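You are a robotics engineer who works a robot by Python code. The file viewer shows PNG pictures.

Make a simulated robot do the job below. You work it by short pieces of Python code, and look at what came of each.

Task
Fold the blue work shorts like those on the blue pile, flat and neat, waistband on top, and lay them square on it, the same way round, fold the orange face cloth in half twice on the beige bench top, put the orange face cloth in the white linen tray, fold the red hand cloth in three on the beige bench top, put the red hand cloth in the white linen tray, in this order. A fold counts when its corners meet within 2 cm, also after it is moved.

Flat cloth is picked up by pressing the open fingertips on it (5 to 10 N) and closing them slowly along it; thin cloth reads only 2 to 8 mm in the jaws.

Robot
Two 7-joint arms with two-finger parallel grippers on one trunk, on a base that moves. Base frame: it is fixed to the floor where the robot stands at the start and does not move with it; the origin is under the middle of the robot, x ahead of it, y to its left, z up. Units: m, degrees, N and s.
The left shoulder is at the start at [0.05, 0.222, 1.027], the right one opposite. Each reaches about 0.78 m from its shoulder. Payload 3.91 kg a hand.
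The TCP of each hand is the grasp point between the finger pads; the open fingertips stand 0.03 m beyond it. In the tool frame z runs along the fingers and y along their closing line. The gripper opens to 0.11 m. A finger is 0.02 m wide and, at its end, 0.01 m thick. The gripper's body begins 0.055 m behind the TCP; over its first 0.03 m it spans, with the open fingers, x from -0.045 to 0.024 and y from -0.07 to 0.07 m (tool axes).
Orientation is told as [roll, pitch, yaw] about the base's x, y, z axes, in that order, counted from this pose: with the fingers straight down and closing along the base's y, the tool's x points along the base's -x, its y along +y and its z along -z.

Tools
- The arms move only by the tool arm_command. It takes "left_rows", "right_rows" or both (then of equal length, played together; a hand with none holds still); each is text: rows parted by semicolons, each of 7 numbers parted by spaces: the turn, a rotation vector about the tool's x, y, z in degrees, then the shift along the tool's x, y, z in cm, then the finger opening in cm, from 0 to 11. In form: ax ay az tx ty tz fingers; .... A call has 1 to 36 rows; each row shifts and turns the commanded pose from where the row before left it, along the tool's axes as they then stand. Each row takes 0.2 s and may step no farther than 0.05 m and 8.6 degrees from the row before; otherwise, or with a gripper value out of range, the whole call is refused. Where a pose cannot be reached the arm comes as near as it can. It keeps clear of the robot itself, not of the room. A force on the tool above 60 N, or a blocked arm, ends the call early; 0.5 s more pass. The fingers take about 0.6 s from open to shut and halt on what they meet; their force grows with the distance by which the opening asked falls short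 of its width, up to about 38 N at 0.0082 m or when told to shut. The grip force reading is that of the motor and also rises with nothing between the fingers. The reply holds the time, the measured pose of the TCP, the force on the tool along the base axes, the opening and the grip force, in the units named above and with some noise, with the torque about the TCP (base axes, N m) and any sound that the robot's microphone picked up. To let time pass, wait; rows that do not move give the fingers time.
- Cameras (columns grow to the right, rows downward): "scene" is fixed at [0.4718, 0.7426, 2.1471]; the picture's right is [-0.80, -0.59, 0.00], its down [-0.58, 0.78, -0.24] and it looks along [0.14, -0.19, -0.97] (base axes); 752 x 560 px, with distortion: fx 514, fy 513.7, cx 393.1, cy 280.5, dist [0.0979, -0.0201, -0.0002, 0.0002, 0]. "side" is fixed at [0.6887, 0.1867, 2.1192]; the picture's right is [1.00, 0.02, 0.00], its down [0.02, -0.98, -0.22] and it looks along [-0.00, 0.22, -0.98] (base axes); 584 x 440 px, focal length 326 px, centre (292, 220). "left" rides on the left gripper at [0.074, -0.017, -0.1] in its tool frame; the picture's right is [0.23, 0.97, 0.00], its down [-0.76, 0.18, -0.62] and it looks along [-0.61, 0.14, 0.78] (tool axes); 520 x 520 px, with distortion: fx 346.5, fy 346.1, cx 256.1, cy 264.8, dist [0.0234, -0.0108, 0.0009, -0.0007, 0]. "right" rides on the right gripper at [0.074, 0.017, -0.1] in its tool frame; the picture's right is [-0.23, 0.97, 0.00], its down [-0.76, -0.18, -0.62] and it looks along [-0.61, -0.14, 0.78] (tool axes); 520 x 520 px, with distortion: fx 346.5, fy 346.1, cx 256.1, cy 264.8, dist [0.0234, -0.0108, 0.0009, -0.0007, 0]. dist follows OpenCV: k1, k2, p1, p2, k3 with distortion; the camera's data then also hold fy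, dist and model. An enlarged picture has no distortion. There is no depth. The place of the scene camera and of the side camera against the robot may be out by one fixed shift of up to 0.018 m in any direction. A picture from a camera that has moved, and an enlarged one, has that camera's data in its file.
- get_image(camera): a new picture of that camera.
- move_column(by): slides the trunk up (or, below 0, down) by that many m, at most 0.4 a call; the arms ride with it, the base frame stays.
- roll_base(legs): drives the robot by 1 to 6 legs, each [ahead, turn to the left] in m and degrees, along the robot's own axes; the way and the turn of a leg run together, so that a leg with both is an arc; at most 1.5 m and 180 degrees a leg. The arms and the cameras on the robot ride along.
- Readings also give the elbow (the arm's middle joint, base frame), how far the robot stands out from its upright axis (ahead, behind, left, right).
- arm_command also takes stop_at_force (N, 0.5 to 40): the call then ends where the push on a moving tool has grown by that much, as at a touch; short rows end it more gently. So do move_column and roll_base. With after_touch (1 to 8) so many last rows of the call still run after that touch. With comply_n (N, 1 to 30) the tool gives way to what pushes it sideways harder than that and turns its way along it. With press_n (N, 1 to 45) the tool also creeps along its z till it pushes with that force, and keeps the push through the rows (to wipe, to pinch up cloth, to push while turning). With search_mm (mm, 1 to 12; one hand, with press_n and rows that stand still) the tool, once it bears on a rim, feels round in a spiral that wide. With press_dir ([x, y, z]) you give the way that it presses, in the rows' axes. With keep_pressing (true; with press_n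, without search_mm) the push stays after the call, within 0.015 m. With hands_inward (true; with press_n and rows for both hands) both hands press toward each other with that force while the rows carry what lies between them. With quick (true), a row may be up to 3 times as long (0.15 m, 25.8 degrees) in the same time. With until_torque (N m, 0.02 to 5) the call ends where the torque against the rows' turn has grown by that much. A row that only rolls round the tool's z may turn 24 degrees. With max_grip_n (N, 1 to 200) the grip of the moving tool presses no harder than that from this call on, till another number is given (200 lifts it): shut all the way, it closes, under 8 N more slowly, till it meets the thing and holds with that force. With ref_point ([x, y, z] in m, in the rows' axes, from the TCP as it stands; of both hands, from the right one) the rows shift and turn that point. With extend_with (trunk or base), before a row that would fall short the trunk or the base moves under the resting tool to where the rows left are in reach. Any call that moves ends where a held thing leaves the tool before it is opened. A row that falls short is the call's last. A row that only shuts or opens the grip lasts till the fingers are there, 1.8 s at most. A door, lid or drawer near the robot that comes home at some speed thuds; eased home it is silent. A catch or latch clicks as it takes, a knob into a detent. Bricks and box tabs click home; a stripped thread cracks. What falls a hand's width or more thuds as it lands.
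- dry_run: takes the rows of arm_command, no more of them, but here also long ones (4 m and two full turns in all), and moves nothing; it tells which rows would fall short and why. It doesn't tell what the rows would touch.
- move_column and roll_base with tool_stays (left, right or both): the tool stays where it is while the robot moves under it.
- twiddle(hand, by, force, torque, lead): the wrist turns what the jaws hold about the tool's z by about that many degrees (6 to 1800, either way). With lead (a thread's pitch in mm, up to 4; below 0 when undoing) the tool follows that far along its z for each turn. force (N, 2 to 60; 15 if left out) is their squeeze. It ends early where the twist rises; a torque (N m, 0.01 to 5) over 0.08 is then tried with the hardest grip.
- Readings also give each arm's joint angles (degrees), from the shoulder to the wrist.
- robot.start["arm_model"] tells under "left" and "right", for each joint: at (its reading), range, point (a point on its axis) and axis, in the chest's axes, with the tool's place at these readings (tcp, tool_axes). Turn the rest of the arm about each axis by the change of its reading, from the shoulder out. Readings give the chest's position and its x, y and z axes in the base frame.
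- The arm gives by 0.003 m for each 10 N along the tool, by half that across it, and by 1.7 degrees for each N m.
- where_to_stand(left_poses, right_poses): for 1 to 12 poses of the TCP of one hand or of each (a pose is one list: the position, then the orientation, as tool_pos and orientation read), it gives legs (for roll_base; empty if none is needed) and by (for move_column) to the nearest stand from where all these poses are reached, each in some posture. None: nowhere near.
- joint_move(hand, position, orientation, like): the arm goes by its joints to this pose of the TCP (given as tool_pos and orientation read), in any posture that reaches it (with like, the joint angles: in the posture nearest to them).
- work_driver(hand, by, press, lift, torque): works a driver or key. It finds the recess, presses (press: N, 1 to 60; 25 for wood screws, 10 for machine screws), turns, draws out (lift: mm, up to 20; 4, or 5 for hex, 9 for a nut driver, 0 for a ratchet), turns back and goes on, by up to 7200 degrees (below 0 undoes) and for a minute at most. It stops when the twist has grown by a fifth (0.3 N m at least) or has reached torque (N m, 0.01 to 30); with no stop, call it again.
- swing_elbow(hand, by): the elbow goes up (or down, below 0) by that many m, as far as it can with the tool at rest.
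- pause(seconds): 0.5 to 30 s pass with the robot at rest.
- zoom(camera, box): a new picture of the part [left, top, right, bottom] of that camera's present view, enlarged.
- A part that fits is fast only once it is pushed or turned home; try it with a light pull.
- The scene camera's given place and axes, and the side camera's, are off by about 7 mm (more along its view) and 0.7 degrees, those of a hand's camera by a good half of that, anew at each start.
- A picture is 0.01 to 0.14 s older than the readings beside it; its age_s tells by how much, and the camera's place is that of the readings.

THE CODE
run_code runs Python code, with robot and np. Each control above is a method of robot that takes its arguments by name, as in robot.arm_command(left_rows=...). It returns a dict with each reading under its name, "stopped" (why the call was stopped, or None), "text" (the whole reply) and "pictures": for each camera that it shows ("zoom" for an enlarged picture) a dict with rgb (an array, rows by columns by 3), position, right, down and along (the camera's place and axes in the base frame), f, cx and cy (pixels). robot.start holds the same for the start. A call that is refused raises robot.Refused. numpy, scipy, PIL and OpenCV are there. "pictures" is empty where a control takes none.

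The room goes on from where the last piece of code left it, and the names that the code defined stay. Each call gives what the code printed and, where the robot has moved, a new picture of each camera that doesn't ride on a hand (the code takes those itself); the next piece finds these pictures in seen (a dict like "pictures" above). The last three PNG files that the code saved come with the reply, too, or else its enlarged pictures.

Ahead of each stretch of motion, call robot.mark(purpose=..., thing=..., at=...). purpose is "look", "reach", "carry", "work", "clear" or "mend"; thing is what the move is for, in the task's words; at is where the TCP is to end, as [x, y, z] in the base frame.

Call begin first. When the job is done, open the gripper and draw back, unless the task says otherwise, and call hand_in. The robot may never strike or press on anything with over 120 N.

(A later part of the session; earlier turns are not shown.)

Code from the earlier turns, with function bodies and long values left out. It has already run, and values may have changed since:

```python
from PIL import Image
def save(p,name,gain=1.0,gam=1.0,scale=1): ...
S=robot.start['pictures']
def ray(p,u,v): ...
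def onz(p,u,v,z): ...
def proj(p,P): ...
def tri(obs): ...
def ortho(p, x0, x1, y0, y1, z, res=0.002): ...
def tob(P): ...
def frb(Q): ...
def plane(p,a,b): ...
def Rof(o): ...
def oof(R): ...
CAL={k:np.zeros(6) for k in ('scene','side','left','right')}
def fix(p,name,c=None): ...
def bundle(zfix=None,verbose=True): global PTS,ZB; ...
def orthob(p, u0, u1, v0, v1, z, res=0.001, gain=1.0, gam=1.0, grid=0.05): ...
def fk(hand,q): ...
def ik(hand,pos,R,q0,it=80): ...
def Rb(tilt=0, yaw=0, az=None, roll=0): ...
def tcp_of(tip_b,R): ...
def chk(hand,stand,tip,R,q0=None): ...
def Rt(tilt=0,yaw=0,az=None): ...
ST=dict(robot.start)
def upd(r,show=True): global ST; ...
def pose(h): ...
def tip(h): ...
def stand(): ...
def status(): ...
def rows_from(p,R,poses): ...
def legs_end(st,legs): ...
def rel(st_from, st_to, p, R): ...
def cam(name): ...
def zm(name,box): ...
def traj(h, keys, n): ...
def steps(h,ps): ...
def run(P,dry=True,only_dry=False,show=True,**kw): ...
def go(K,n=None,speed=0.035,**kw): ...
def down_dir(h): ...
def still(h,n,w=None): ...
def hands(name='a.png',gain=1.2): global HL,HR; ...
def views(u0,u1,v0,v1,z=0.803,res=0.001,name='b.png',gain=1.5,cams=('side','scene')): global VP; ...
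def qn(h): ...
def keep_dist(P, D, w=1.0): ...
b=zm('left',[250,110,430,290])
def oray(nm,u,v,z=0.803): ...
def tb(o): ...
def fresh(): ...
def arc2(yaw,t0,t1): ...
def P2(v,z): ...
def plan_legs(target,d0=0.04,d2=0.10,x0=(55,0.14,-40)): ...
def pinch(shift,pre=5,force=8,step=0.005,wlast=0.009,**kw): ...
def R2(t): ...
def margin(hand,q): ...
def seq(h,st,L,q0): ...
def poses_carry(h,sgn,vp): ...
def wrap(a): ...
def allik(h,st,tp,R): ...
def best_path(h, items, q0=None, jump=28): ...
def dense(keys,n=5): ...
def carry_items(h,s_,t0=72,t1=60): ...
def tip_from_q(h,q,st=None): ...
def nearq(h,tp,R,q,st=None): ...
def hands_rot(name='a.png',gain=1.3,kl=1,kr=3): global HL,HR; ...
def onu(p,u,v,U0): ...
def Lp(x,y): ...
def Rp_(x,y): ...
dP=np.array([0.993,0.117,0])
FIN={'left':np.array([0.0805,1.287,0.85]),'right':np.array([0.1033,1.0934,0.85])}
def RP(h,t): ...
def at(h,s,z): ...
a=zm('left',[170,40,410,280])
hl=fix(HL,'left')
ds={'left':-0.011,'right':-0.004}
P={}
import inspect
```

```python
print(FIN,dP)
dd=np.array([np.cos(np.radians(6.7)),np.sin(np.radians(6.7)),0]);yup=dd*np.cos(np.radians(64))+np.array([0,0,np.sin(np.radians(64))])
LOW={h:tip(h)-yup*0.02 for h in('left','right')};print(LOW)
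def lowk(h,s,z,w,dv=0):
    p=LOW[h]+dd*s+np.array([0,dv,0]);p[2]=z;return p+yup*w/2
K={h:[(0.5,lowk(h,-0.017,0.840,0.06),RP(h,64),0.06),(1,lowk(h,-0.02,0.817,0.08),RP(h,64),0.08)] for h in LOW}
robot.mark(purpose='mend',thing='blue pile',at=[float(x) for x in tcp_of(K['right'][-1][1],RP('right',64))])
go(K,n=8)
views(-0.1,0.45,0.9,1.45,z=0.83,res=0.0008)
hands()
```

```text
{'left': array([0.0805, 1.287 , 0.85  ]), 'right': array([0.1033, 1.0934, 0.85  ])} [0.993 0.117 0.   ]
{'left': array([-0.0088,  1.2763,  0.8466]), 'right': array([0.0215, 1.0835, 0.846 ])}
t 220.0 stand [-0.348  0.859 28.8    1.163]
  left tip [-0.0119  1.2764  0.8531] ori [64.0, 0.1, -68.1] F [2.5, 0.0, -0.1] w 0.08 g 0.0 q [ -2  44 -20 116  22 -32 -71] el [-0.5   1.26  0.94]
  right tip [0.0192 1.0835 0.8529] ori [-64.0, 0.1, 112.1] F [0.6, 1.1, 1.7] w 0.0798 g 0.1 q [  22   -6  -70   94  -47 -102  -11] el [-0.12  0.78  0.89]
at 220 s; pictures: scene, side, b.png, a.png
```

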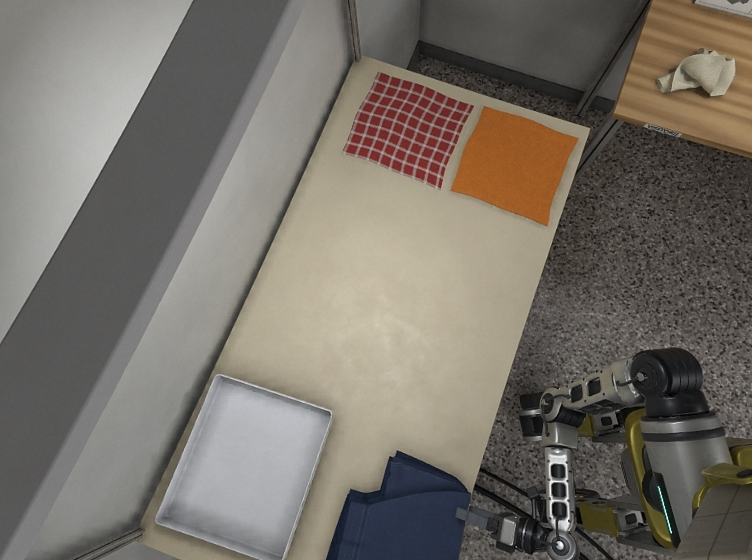

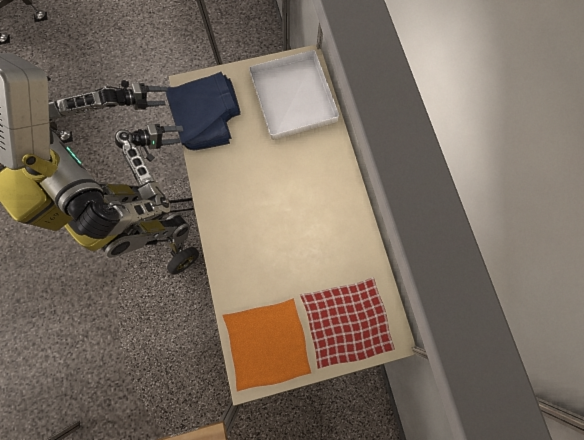

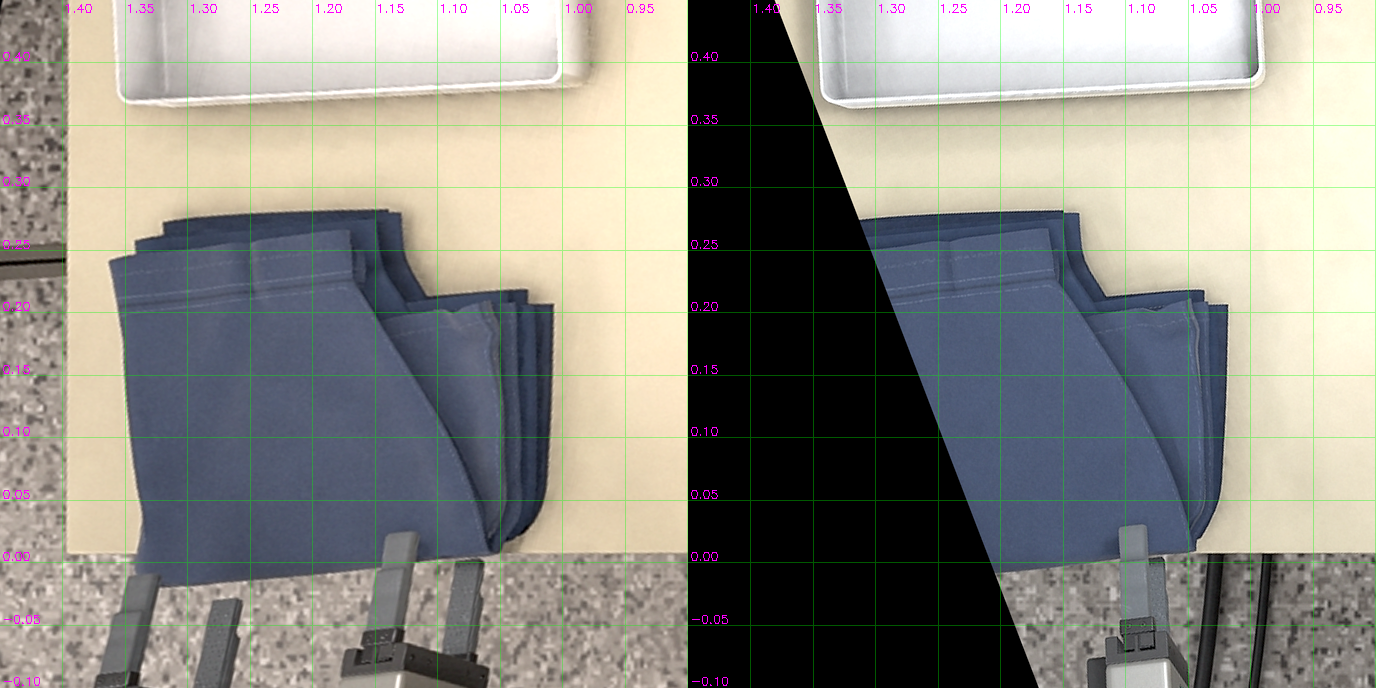

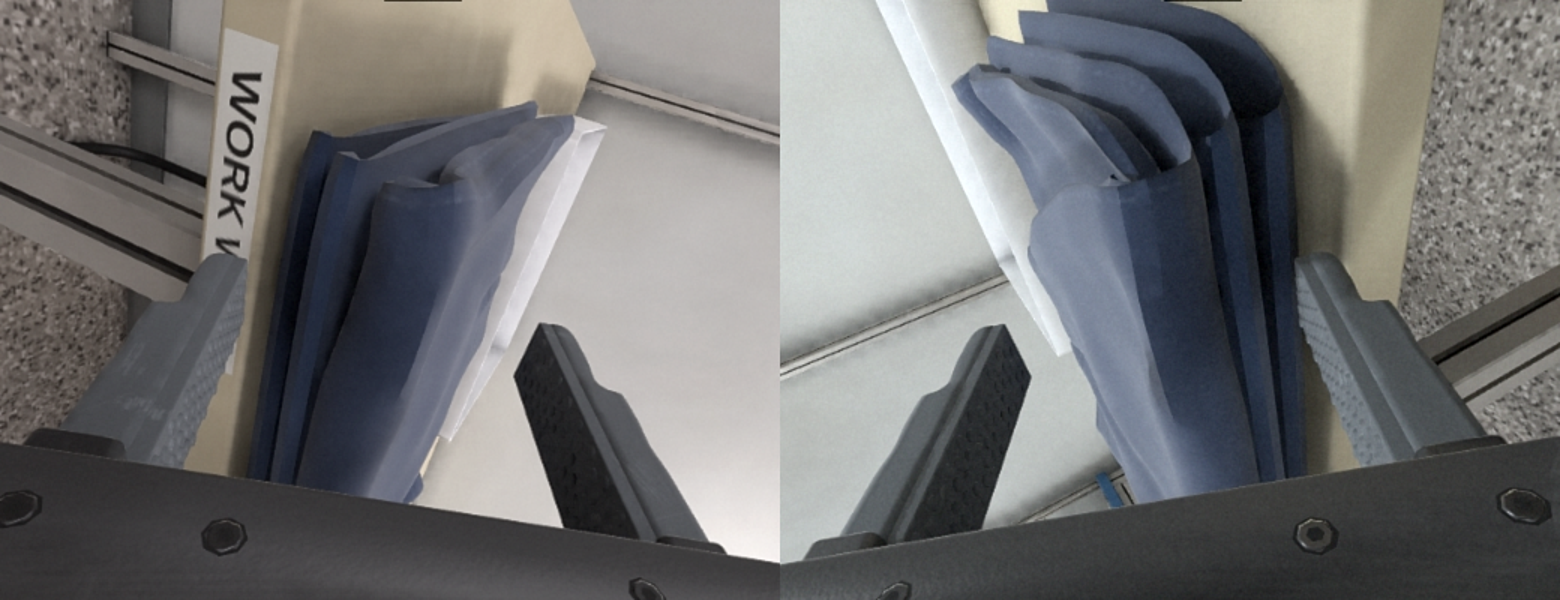

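```python
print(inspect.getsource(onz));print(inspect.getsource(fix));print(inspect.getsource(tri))
def hl(x,y): return (x/1.5,y/1.5)
def hr(x,y): return ((x-780)/1.5,y/1.5)
for z in(0.801,0.806):
  print(z)
  for p in[(313,131),(248,478)]: print('L',onz(fix(HL,'left'),hl(*p),z))
  for p in[(1283,100),(1307,450)]: print('R',onz(fix(HR,'right'),hr(*p),z))
a=zm('left',[130,50,390,310]);b=zm('right',[130,20,390,280])
Image.fromarray((np.clip(np.hstack([a['rgb'],b['rgb']])/255*1.6,0,1)**0.8*255).astype(np.uint8)).save('a.png')
```

```text
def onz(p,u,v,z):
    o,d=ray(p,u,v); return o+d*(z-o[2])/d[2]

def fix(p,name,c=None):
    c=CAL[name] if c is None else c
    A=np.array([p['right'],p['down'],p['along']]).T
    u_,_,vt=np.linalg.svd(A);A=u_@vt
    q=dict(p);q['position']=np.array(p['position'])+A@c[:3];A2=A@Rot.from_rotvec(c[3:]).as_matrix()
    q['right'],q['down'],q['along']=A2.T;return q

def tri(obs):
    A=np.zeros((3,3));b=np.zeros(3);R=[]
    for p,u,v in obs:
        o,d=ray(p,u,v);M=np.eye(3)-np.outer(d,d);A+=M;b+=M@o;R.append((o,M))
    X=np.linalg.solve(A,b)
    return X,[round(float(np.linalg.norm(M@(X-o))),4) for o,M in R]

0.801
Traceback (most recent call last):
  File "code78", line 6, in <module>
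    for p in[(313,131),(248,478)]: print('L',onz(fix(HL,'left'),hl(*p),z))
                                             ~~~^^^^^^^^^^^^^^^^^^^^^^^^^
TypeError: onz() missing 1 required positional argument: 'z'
at 220 s; pictures: none, as the robot has not moved
```

```python
print(CAL.keys())
FL,FR=fix(HL,'left'),fix(HR,'right')
for z in(0.801,0.806):
  print(z)
  for p in[(313,131),(248,478)]: print('L',tob(onz(FL,*hl(*p),z)))
  for p in[(1283,100),(1307,450)]: print('R',tob(onz(FR,*hr(*p),z)))
a=zm('left',[130,50,390,310]);b=zm('right',[130,20,390,280])
Image.fromarray((np.clip(np.hstack([a['rgb'],b['rgb']])/255*1.6,0,1)**0.8*255).astype(np.uint8)).save('a.png')
```

```text
dict_keys(['scene', 'side', 'left', 'right'])
0.801
L [0.0142 1.3122 0.801 ]
L [0.0139 1.1621 0.801 ]
R [0.0263 1.042  0.801 ]
R [0.0139 1.1737 0.801 ]
0.806
L [0.0055 1.3134 0.806 ]
L [0.0052 1.1715 0.806 ]
R [0.0195 1.0395 0.806 ]
R [0.0077 1.1639 0.806 ]
at 220 s; pictures: a.png
```

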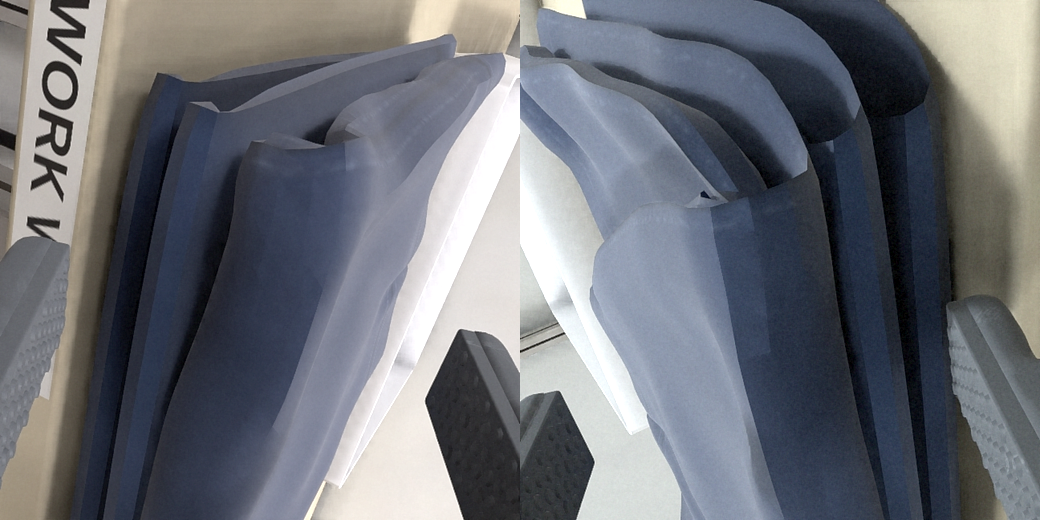

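```python
def lowp(u,v,z,w): return np.array([u,v,z])+yup*w/2
K={'left':[(0.3,lowp(-0.010,1.277,0.817,0.08),RP('left',64),0.08),(1,lowp(0.036,1.287,0.817,0.08),RP('left',64),0.08)],
   'right':[(0.3,lowp(0.014,1.083,0.817,0.08),RP('right',64),0.08),(1,lowp(0.060,1.093,0.817,0.08),RP('right',64),0.08)]}
robot.mark(purpose='mend',thing='blue pile',at=[float(x) for x in tcp_of(K['right'][-1][1],RP('right',64))])
go(K,n=10)
views(-0.1,0.45,0.9,1.45,z=0.83,res=0.0008)
hands()
```

```text
t 222.4 stand [-0.348  0.859 28.8    1.163]
  left tip [0.0537 1.2886 0.8532] ori [63.9, 0.2, -68.2] F [0.4, 0.1, -1.8] w 0.08 g 0.8 q [ 13  38 -28 104  25 -34 -74] el [-0.43  1.26  0.93]
  right tip [0.0763 1.0948 0.8521] ori [-63.8, 0.2, 112.0] F [-1.5, 0.8, 1.0] w 0.0798 g 0.6 q [ 26  -4 -64  88 -42 -95 -12] el [-0.1   0.79  0.9 ]
at 222 s; pictures: scene, side, b.png, a.png
```

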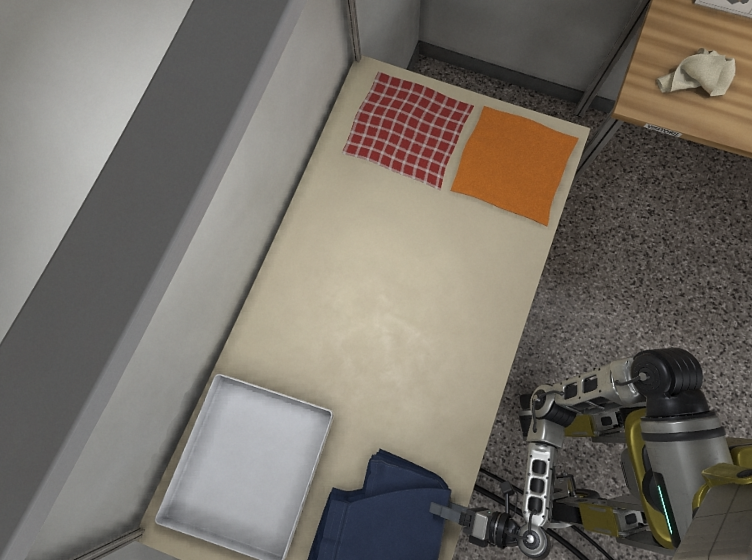

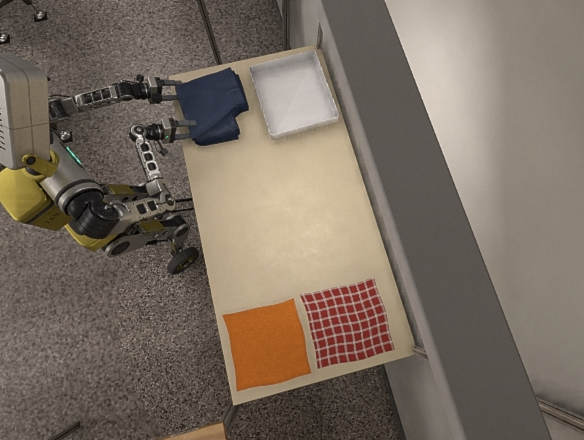

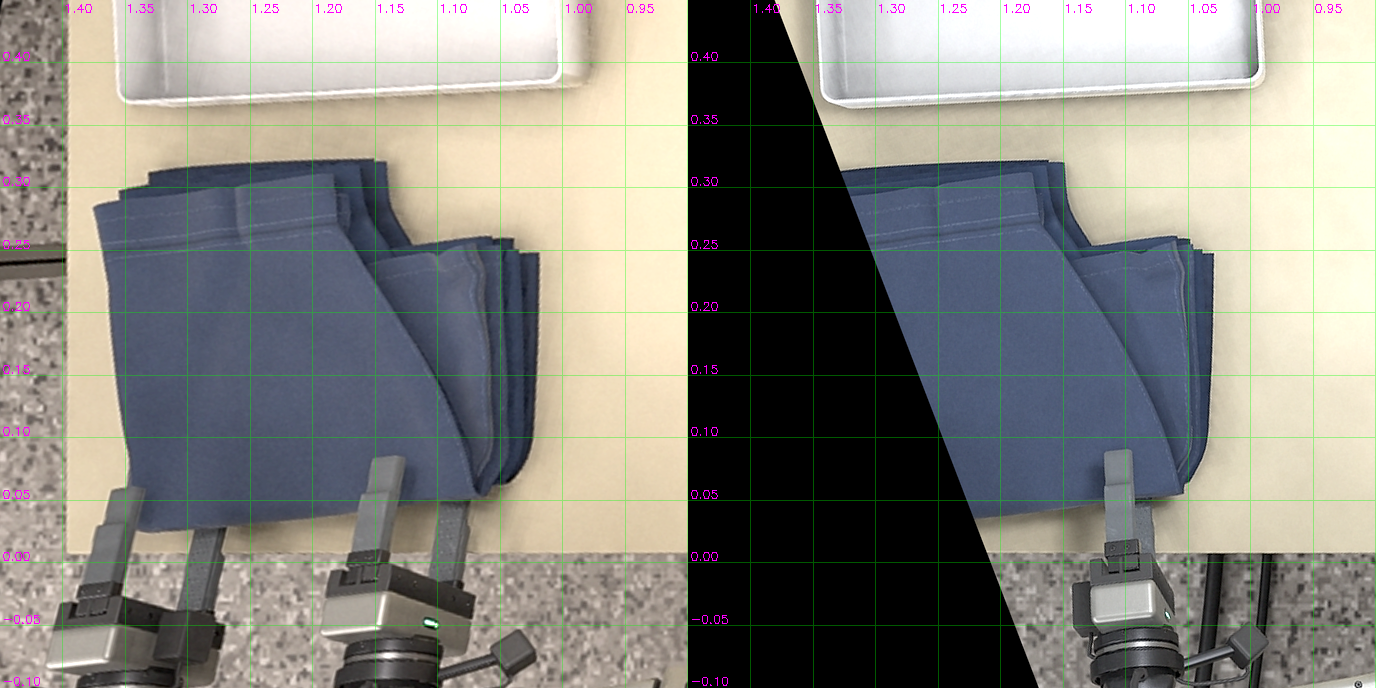

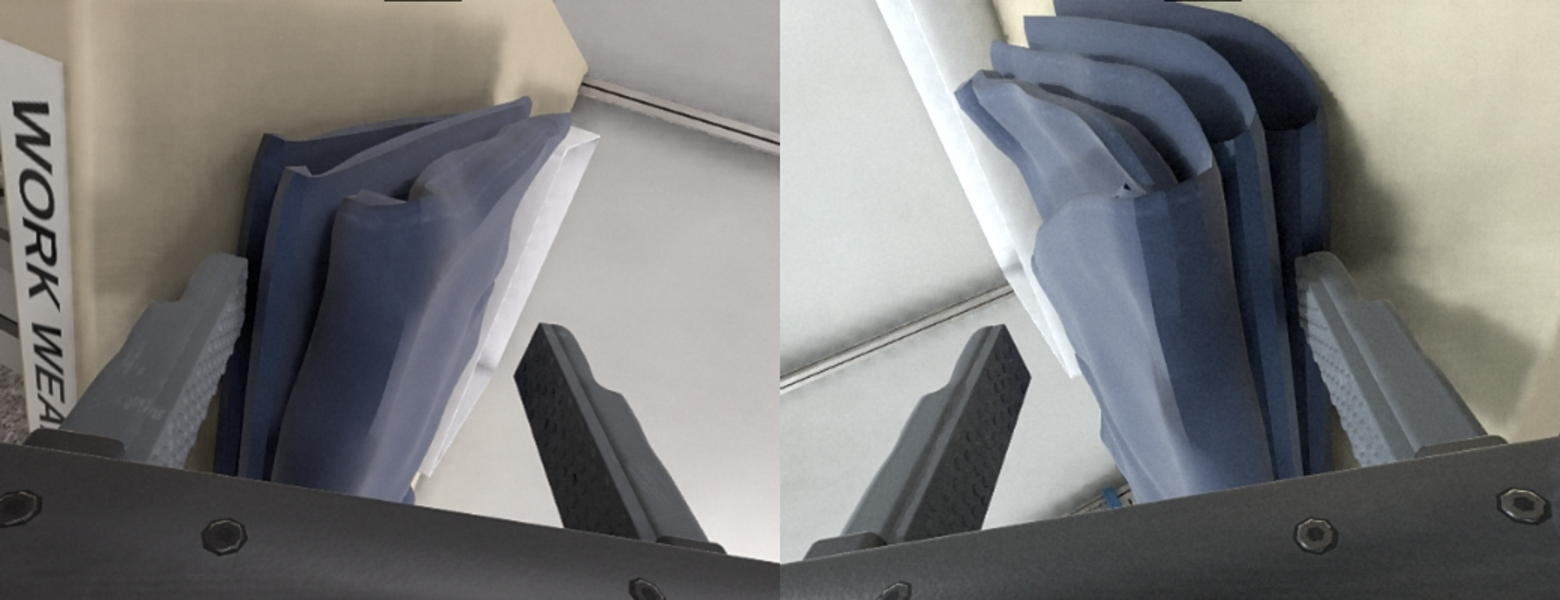

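```python
FL,FR=fix(HL,'left'),fix(HR,'right')
def sp(u,v,z=0.83,nm='side'):
    x=proj(VP[nm],frb([[u,v,z]]))[0];return (VP[nm],x[0],x[1])
def T(*o):
    X,r=tri(list(o));return np.round(tob(X),4),r
print('waist L corner',T(sp(0.285,1.374),(FL,*hl(570,118))))
print('pile waist L corner',T(sp(0.296,1.355),(FL,*hl(528,98))))
print('waist R corner',T(sp(0.311,1.184),sp(0.311,1.175,nm='scene')))
print('hem corner top',T(sp(0.254,1.068),(FR,*hr(985,72))))
print('pile low hem',T(sp(0.247,1.019),sp(0.247,1.030,nm='scene')))
for p in [(1035,240),(1060,205),(1130,197),(1212,170),(1250,130)]:
    print(p,[np.round(tob(onz(FR,*hr(*p),z)),3) for z in(0.83,0.845,0.86,0.875)])
for p in [(343,200),(410,205),(415,180),(305,175)]:
    print(p,[np.round(tob(onz(FL,*hl(*p),z)),3) for z in(0.83,0.845,0.86,0.875)])
a=zm('left',[130,50,420,340]);b=zm('right',[100,0,390,290])
Image.fromarray((np.clip(np.hstack([np.rot90(a['rgb'],1),np.rot90(b['rgb'],3)])/255*1.6,0,1)**0.8*255).astype(np.uint8)).resize((1560,780),Image.BICUBIC).save('a.png')
```

```text
waist L corner (array([0.2852, 1.3533, 0.8521]), [0.0023, 0.0023])
pile waist L corner (array([0.2956, 1.357 , 0.8226]), [0.003, 0.003])
waist R corner (array([0.3104, 1.1716, 0.8487]), [0.0005, 0.0005])
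hem corner top (array([0.2547, 1.0579, 0.8437]), [0.002, 0.002])
pile low hem (array([0.2466, 1.0318, 0.8061]), [0.0007, 0.0007])
(1035, 240) [array([0.389, 1.2  , 0.83 ]), array([0.284, 1.153, 0.845]), array([0.179, 1.106, 0.86 ]), array([0.074, 1.059, 0.875])]
(1060, 205) [array([0.248, 1.124, 0.83 ]), array([0.178, 1.096, 0.845]), array([0.107, 1.067, 0.86 ]), array([0.036, 1.039, 0.875])]
(1130, 197) [array([0.132, 1.083, 0.83 ]), array([0.09 , 1.065, 0.845]), array([0.048, 1.047, 0.86 ]), array([0.006, 1.028, 0.875])]
(1212, 170) [array([0.071, 1.058, 0.83 ]), array([0.044, 1.046, 0.845]), array([0.017, 1.034, 0.86 ]), array([-0.01 ,  1.022,  0.875])]
(1250, 130) [array([0.054, 1.046, 0.83 ]), array([0.031, 1.037, 0.845]), array([0.008, 1.027, 0.86 ]), array([-0.015,  1.018,  0.875])]
(343, 200) [array([0.051, 1.315, 0.83 ]), array([0.02 , 1.323, 0.845]), array([-0.012,  1.331,  0.86 ]), array([-0.043,  1.338,  0.875])]
(410, 205) [array([0.107, 1.309, 0.83 ]), array([0.062, 1.318, 0.845]), array([0.017, 1.327, 0.86 ]), array([-0.027,  1.337,  0.875])]
(415, 180) [array([0.104, 1.318, 0.83 ]), array([0.06 , 1.325, 0.845]), array([0.016, 1.332, 0.86 ]), array([-0.028,  1.339,  0.875])]
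(305, 175) [array([0.029, 1.323, 0.83 ]), array([0.003, 1.329, 0.845]), array([-0.023,  1.335,  0.86 ]), array([-0.05 ,  1.34 ,  0.875])]
at 222 s; pictures: a.png
```

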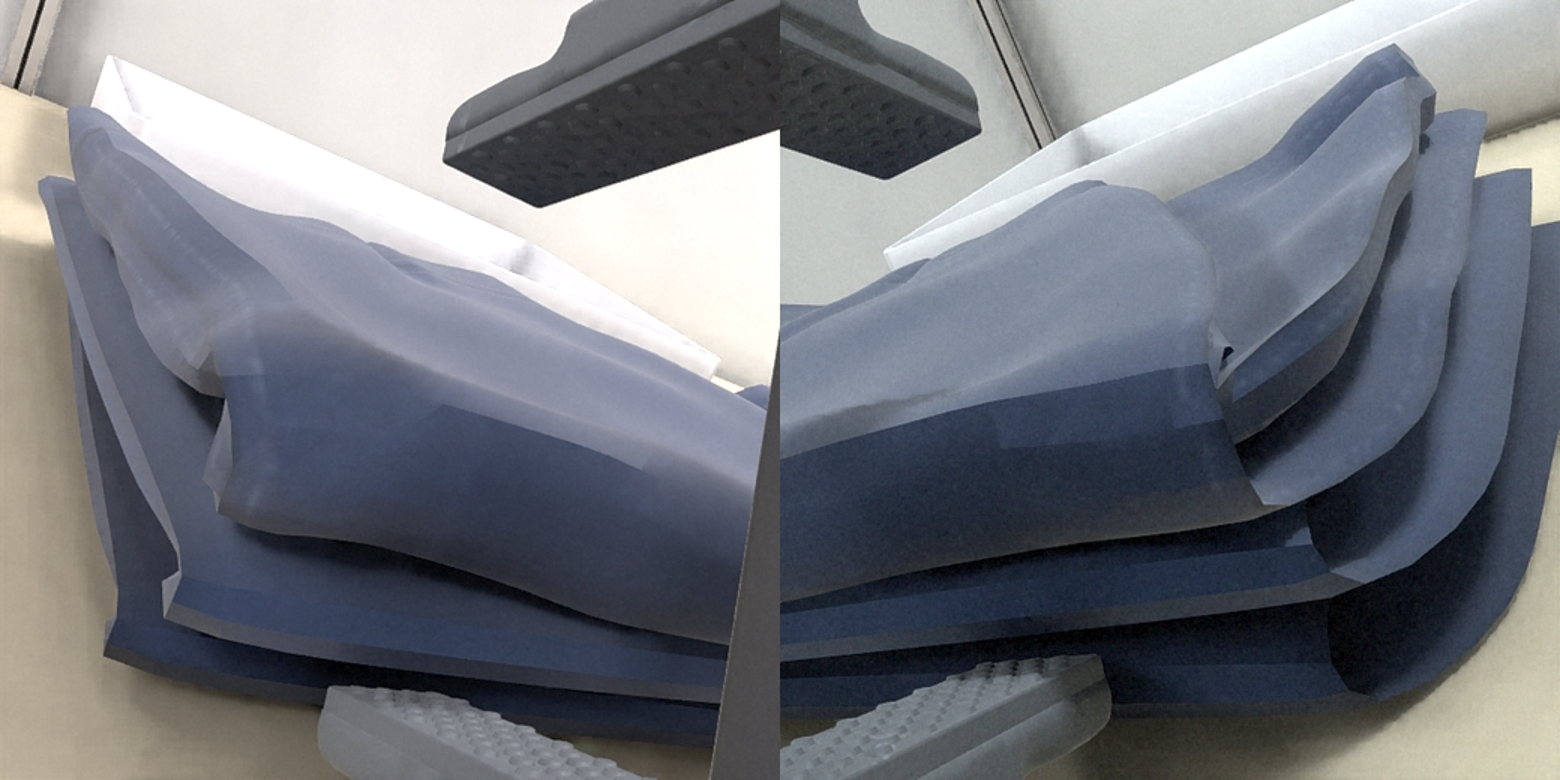

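```python
print({k:v for k,v in ST.items() if k not in('text','pictures')})
views(-0.9,0.5,0.3,1.7,z=0.02,res=0.002,name='a.png',gain=1.6)
views(-0.05,0.7,-0.05,0.45,z=0.802,res=0.0008,name='b.png',gain=1.2)
```

```text
{'stopped': None, 'time_s': 222.4, 'left_tool_pos': [0.1666, 1.0306, 0.8664], 'left_orientation': [63.9, 0.2, -68.2], 'left_contact_force': [0.4, 0.1, -1.8], 'left_torque': [-0.11, -0.23, 0.12], 'left_width': 0.08, 'left_grasp_force': 0.8, 'left_joint angles': [13.0, 37.5, -27.7, 104.4, 25.2, -33.9, -74.5], 'left_elbow': [-0.269, 0.889, 0.931], 'right_tool_pos': [0.2399, 0.8497, 0.8653], 'right_orientation': [-63.8, 0.2, 112.0], 'right_contact_force': [-1.5, 0.8, 1.0], 'right_torque': [-0.25, 0.32, -0.29], 'right_width': 0.0798, 'right_grasp_force': 0.6, 'right_joint angles': [26.0, -4.4, -64.2, 88.5, -42.3, -95.4, -12.3], 'right_elbow': [0.179, 0.519, 0.901], 'trunk travel left (down, up)': [-0.405, 0.078], 'robot x, y, heading': [-0.0837, 0.5163, 44.2], 'stands out': [0.58, 0.29, 0.47, 0.29], 'chest position': [-0.0819, 0.5192, 1.1627], 'chest axes': [[0.7203, 0.6936, 0.0003], [-0.6936, 0.7203, 0.0], [-0.0002, -0.0002, 1.0]], 'arm_model': {'left': {'at': [-8.57, 134.57, 44.0, 103.1, -38.43, 102.53, -139.11], 'range': [[-66.0, 170.0], [-23.0, 147.0], [-147.0, 147.0], [2.0, 144.0], [-164.0, 164.0], [-115.0, 115.0], [-172.0, 172.0]], 'point': [[0.05, 0.1578, 0.0], [0.05, 0.2222, 0.0], [0.0593, 0.2858, 0.062], [0.0968, 0.4245, 0.2142], [0.1707, 0.3775, 0.2492], [0.3158, 0.2529, 0.2913], [0.3156, 0.2528, 0.2363]], 'axis': [[0.0, -1.0, 0.0], [0.9888, 0.0, -0.149], [-0.1046, -0.7124, -0.694], [0.6105, 0.5049, -0.6102], [-0.741, 0.6362, -0.2149], [0.6521, 0.7581, -0.0041], [0.0042, 0.0018, 1.0]], 'slides': [False, False, False, False, False, False, False], 'tcp':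 [0.315, 0.2526, 0.1013], 'tool_axes': [[-1.0, -0.0033, 0.0042], [-0.0033, 1.0, -0.0018], [-0.0042, -0.0018, -1.0]]}, 'right': {'at': [135.38, 15.65, -103.26, 80.49, -47.28, 97.97, -117.37], 'range': [[-66.0, 170.0], [-23.0, 147.0], [-147.0, 147.0], [2.0, 144.0], [-164.0, 164.0], [-115.0, 115.0], [-172.0, 172.0]], 'point': [[0.05, -0.1578, 0.0], [0.05, -0.2222, 0.0], [0.1104, -0.2463, 0.0612], [0.2582, -0.2838, 0.2045], [0.3123, -0.2111, 0.2307], [0.4014, -0.0388, 0.2579], [0.4014, -0.0388, 0.2029]], 'axis': [[0.0, -1.0, 0.0], [0.7118, 0.0, -0.7024], [0.6763, -0.2698, 0.6854], [-0.6493, 0.2209, 0.7277], [0.4547, 0.8798, 0.1387], [-0.8884, 0.4591, 0.0003], [-0.0002, 0.0003, -1.0]], 'slides': [False, False, False, False, False, False, False], 'tcp': [0.4014, -0.0388, 0.0679], 'tool_axes': [[-1.0, -0.0007, 0.0002], [-0.0007, 1.0, 0.0003], [-0.0002, 0.0003, -1.0]]}}, 'stops so far': 1, 'stopped in leg 1': "the robot was blocked (the scanner: something stands in the base's way); the commanded pose is now the measured one", "left joints allow a turn about the tool's z of": [220.0, -120.0], "right joints allow a turn about the tool's z of": [30.0, -230.0], 'left_mean force': [3.47, -1.44, -1.86], 'right_mean force': [-0.24, 2.91, -1.08], 'right_still pressing with': 8, 'taken': ''}
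at 222 s; pictures: a.png, b.png
```

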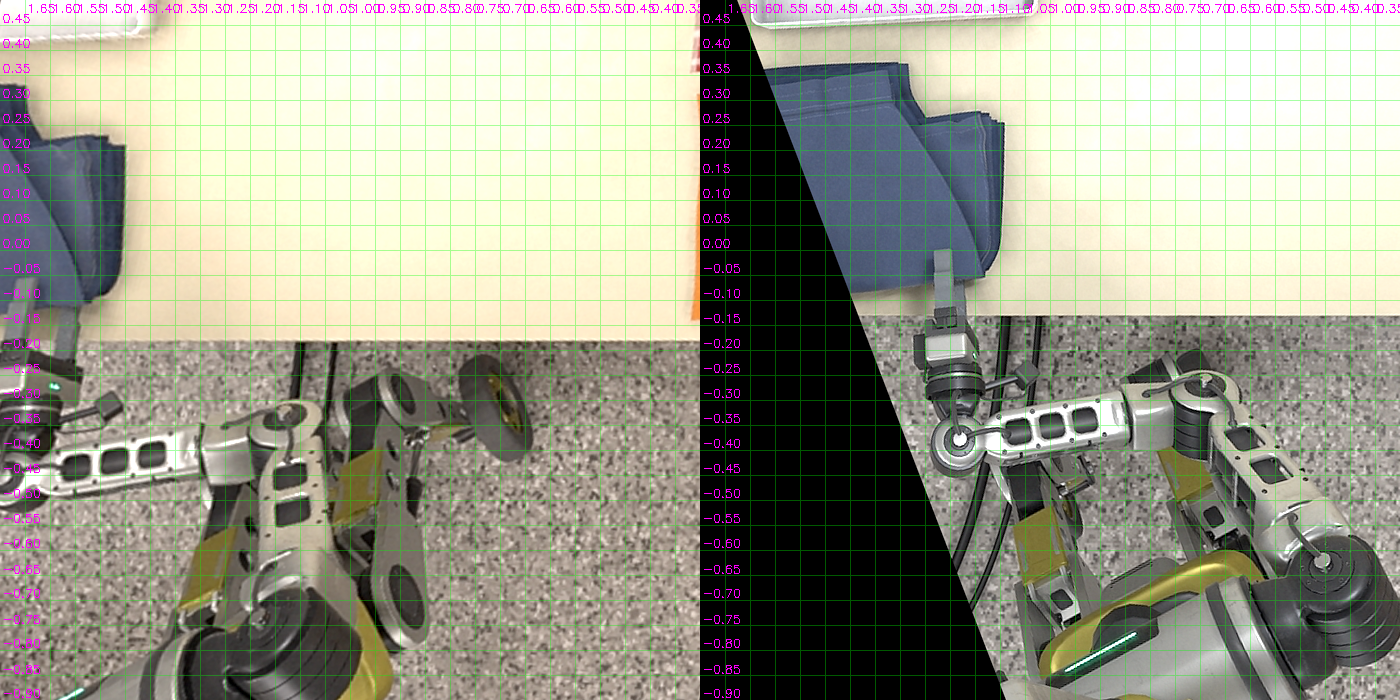

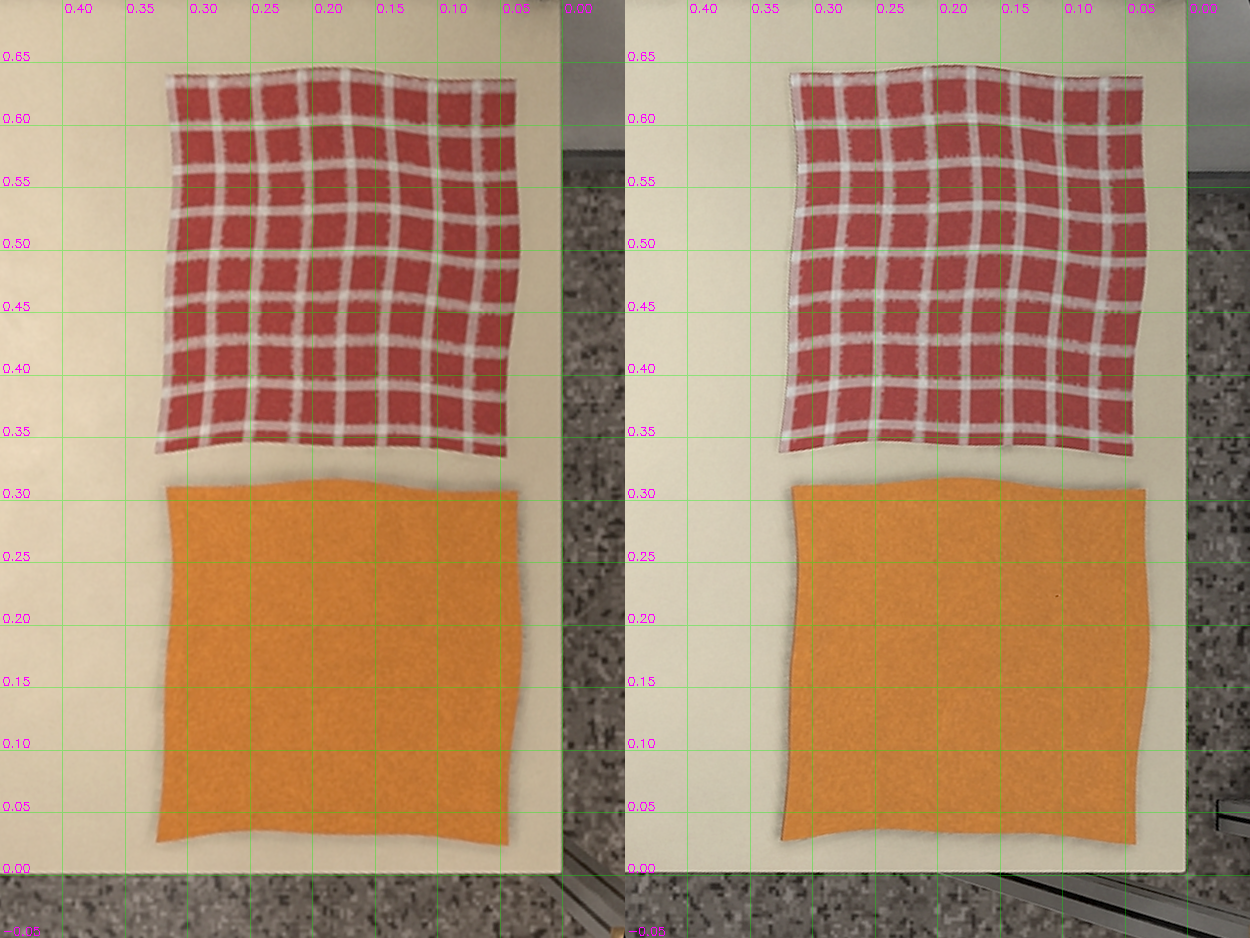

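```python
def en(p,g=1.7,k=0): return (np.clip(np.rot90(p['rgb'],k)/255*g,0,1)**0.8*255).astype(np.uint8)
a=zm('left',[300,45,410,155]);b=zm('right',[100,10,220,130])
Image.fromarray(np.hstack([en(a,1.5,1),en(b,1.4,3)])).resize((1560,780),Image.BICUBIC).save('a.png')
uv=proj(fix(S['side'],'side'),frb([[0.25,1.26,0.84]]))[0];c=zm('side',[uv[0]-35,uv[1]-28,uv[0]+35,uv[1]+28])
uv=proj(fix(S['scene'],'scene'),frb([[0.25,1.15,0.84]]))[0];d=zm('scene',[uv[0]-65,uv[1]-55,uv[0]+65,min(560,uv[1]+55)])
Image.fromarray(np.hstack([np.array(Image.fromarray(en(c,2.2)).resize((780,624),Image.BICUBIC)),np.array(Image.fromarray(en(d,2.2)).resize((780,624),Image.BICUBIC))])).save('b.png')
```

```text
at 222 s; pictures: a.png, b.png
```

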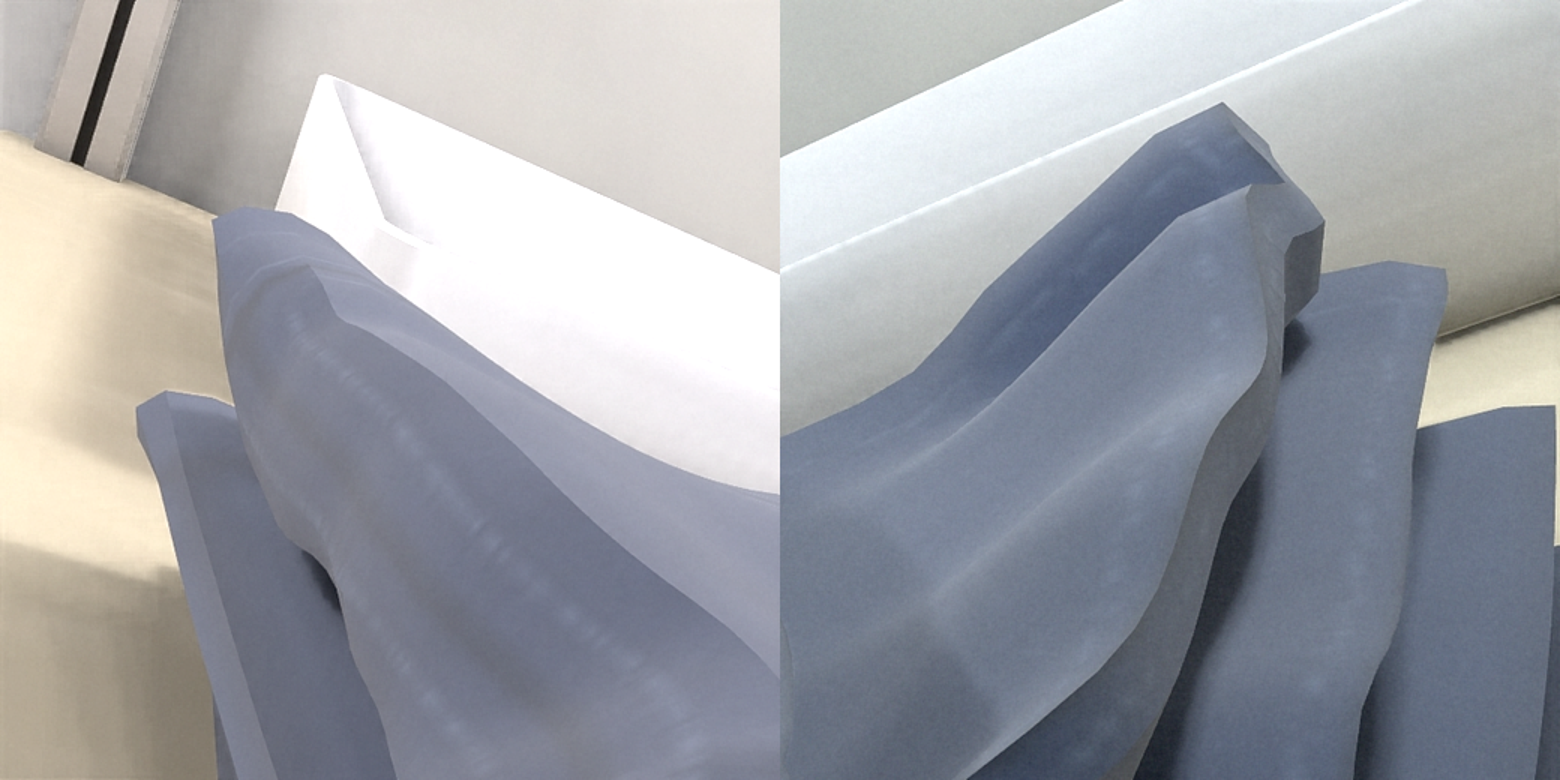

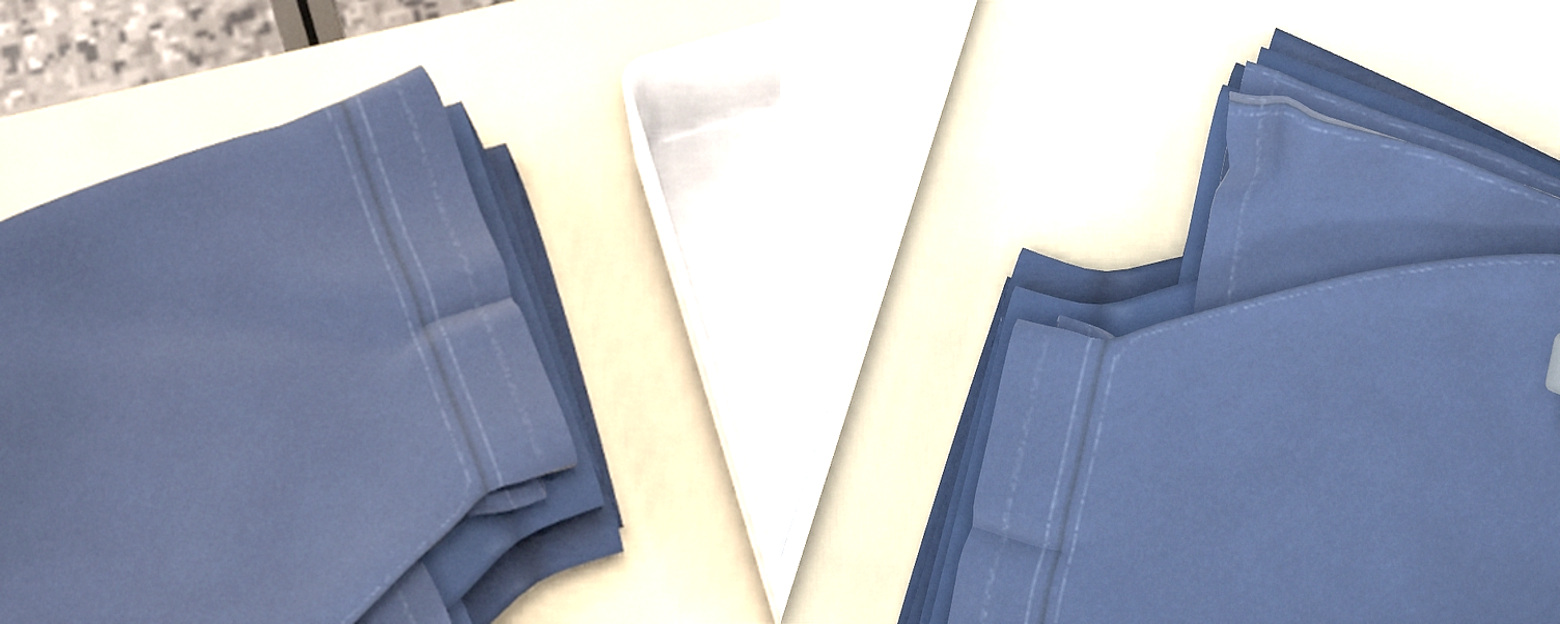

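```python
uv=proj(fix(S['side'],'side'),frb([[0.27,1.14,0.84]]))[0];c=zm('side',[uv[0]-28,uv[1]-24,uv[0]+28,uv[1]+24])
uv=proj(fix(S['scene'],'scene'),frb([[0.27,1.13,0.84]]))[0];d=zm('scene',[uv[0]-42,uv[1]-38,uv[0]+42,min(560,uv[1]+38)])
print(c['rgb'].shape,d['rgb'].shape)
C_,D_=fix(c,'side'),fix(d,'scene')
def en2(p): 
    x=p['rgb'].astype(float);g=x.mean(2);return (np.clip((x-10)/110,0,1)**0.9*255).astype(np.uint8)
Image.fromarray(en2(c)).resize((c['rgb'].shape[1]*2,c['rgb'].shape[0]*2),Image.BICUBIC).save('a.png');Image.fromarray(en2(d)).resize((d['rgb'].shape[1]*2,d['rgb'].shape[0]*2),Image.BICUBIC).save('b.png')
```

```text
(440, 584, 3) (561, 752, 3)
at 222 s; pictures: a.png, b.png
```

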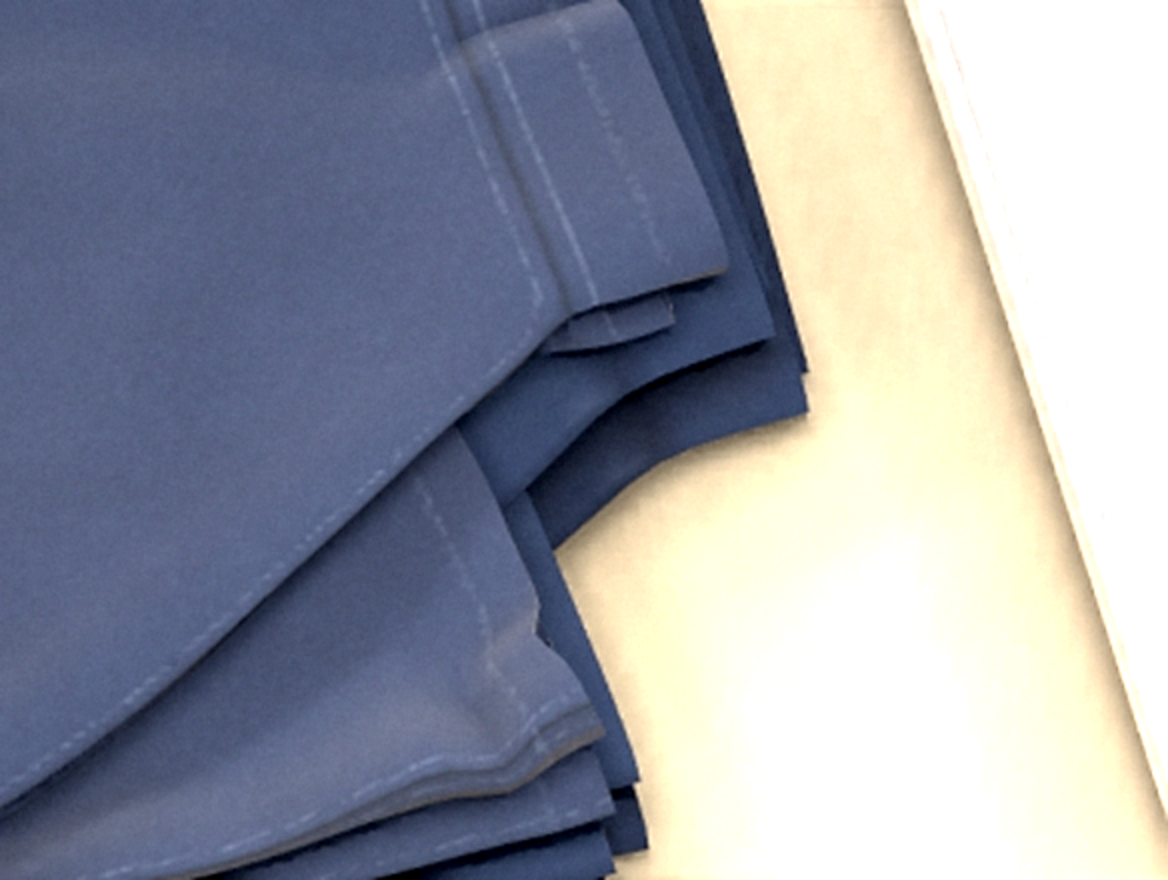

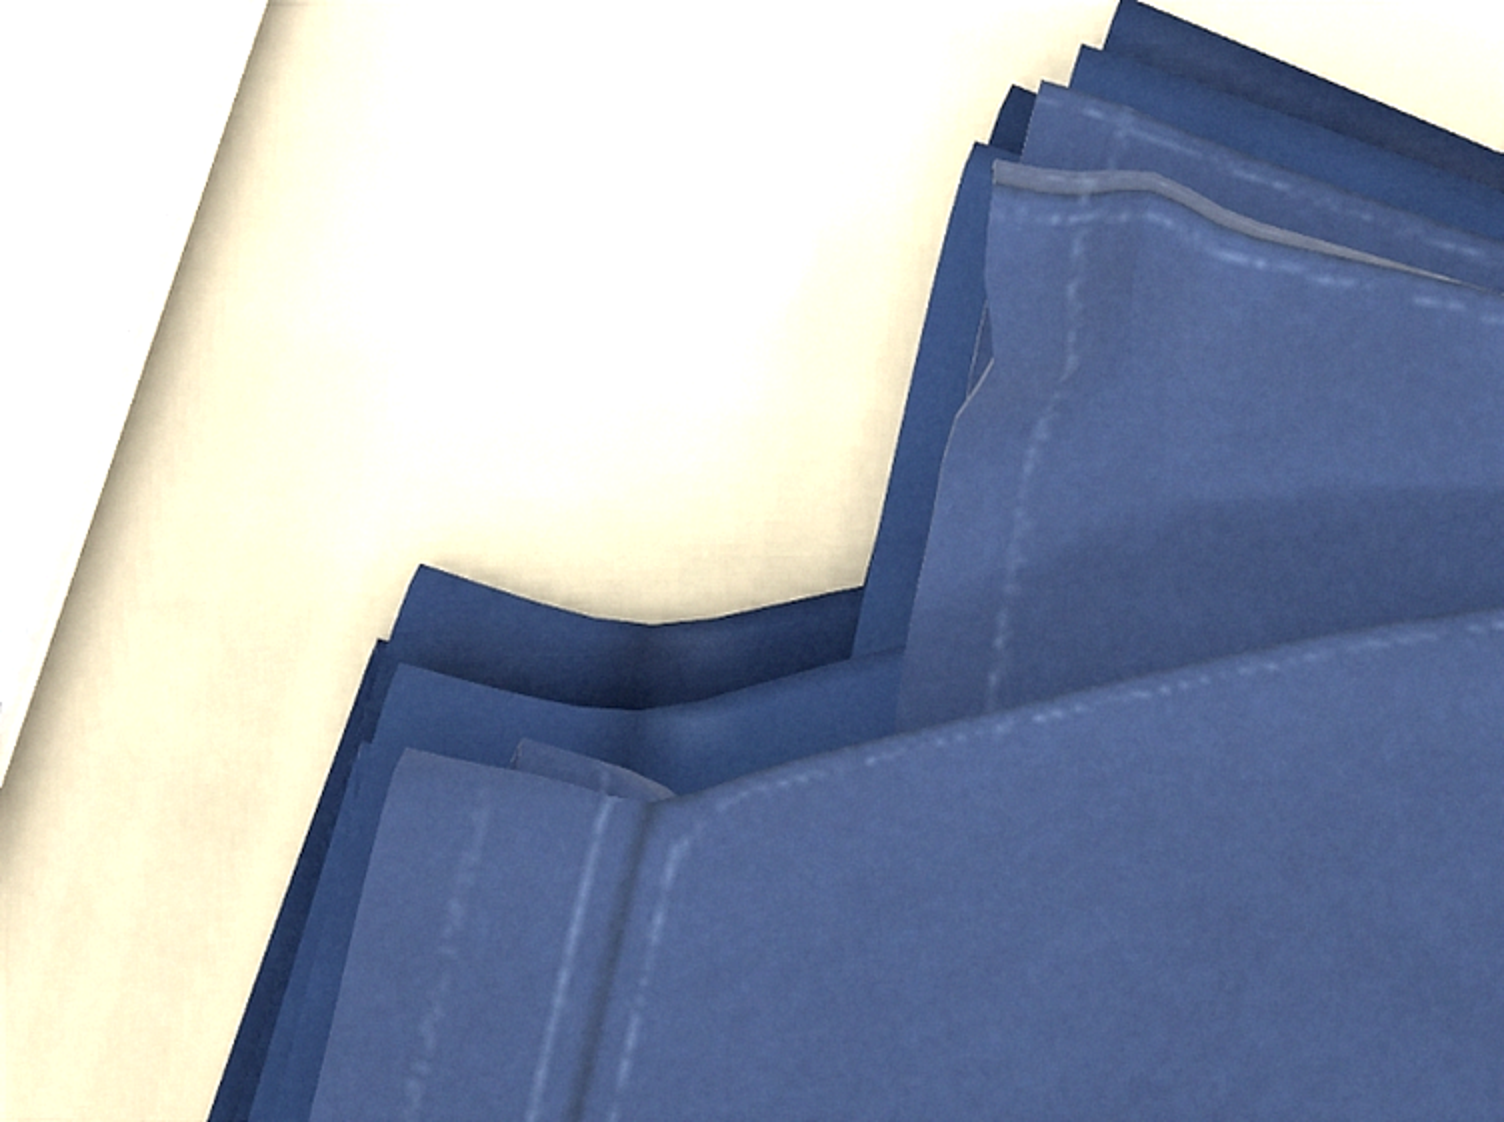

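```python
print('top',T((C_,727/2,270/2),(D_,408/2,748/2)),'inner end',T((C_,674/2,323/2),(D_,522/2,739/2)),'pile',T((C_,773/2,337/2),(D_,400/2,663/2)))
print('hem up',T((C_,603/2,730/2),(D_,995/2,165/2)),'hem low',T((C_,613/2,812/2),(D_,1043/2,81/2)),'pile hem',T((C_,638/2,782/2),(D_,977/2,143/2)))
def RR(t,az): return Rt(t,az-90,az)
def RL(t,az): return Rt(t,az+90,az)
tl,tr=tip('left'),tip('right')
K={'left':[(0.25,tl-dd*0.045+[0,0,0.004],RL(64,6.7),0.08),(1,tl-dd*0.09+[0,-0.02,0.09],RL(58,6.7),0.08)],
   'right':[(0.2,tr-dd*0.04+[0,0,0.004],RR(64,6.7),0.08),(0.42,[0.07,1.04,0.925],RR(62,30),0.065),(0.75,[0.24,1.07,0.915],RR(58,78),0.05),(1,[0.295,1.115,0.862],RR(58,100),0.045)]}
P={h:traj(h,k,18) for h,k in K.items()}
print({h:steps(h,P[h]) for h in P})
run(P,only_dry=True)
```

```text
top (array([0.3108, 1.1724, 0.8442]), [0.0002, 0.0002]) inner end (array([0.2953, 1.1661, 0.8375]), [0.0004, 0.0004]) pile (array([0.3178, 1.1649, 0.8248]), [0.0001, 0.0001])
hem up (array([0.257 , 1.0592, 0.85  ]), [0.0003, 0.0003]) hem low (array([0.2545, 1.0461, 0.8361]), [0.0001, 0.0001]) pile hem (array([0.2612, 1.0599, 0.8221]), [0.0001, 0.0001])
{'left': [np.float64(0.010002680049608493), np.float64(0.5695185775560843)], 'right': [np.float64(0.048603352260497744), np.float64(10.388654580293654)]}
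DRY: right hand would fall short: row 17, 18 (row 17: joint 7 at its end (1 is at the shoulder); short by 0.008 m and 2.0 degrees; the last pose is in reach with the trunk moved by -0.1 m; with extend_with the robot looks for a place from which the rows are in reach) {'left': array([0.01, 0.57]), 'right': array([ 0.049, 10.389])}
at 222 s; pictures: scene, side
```

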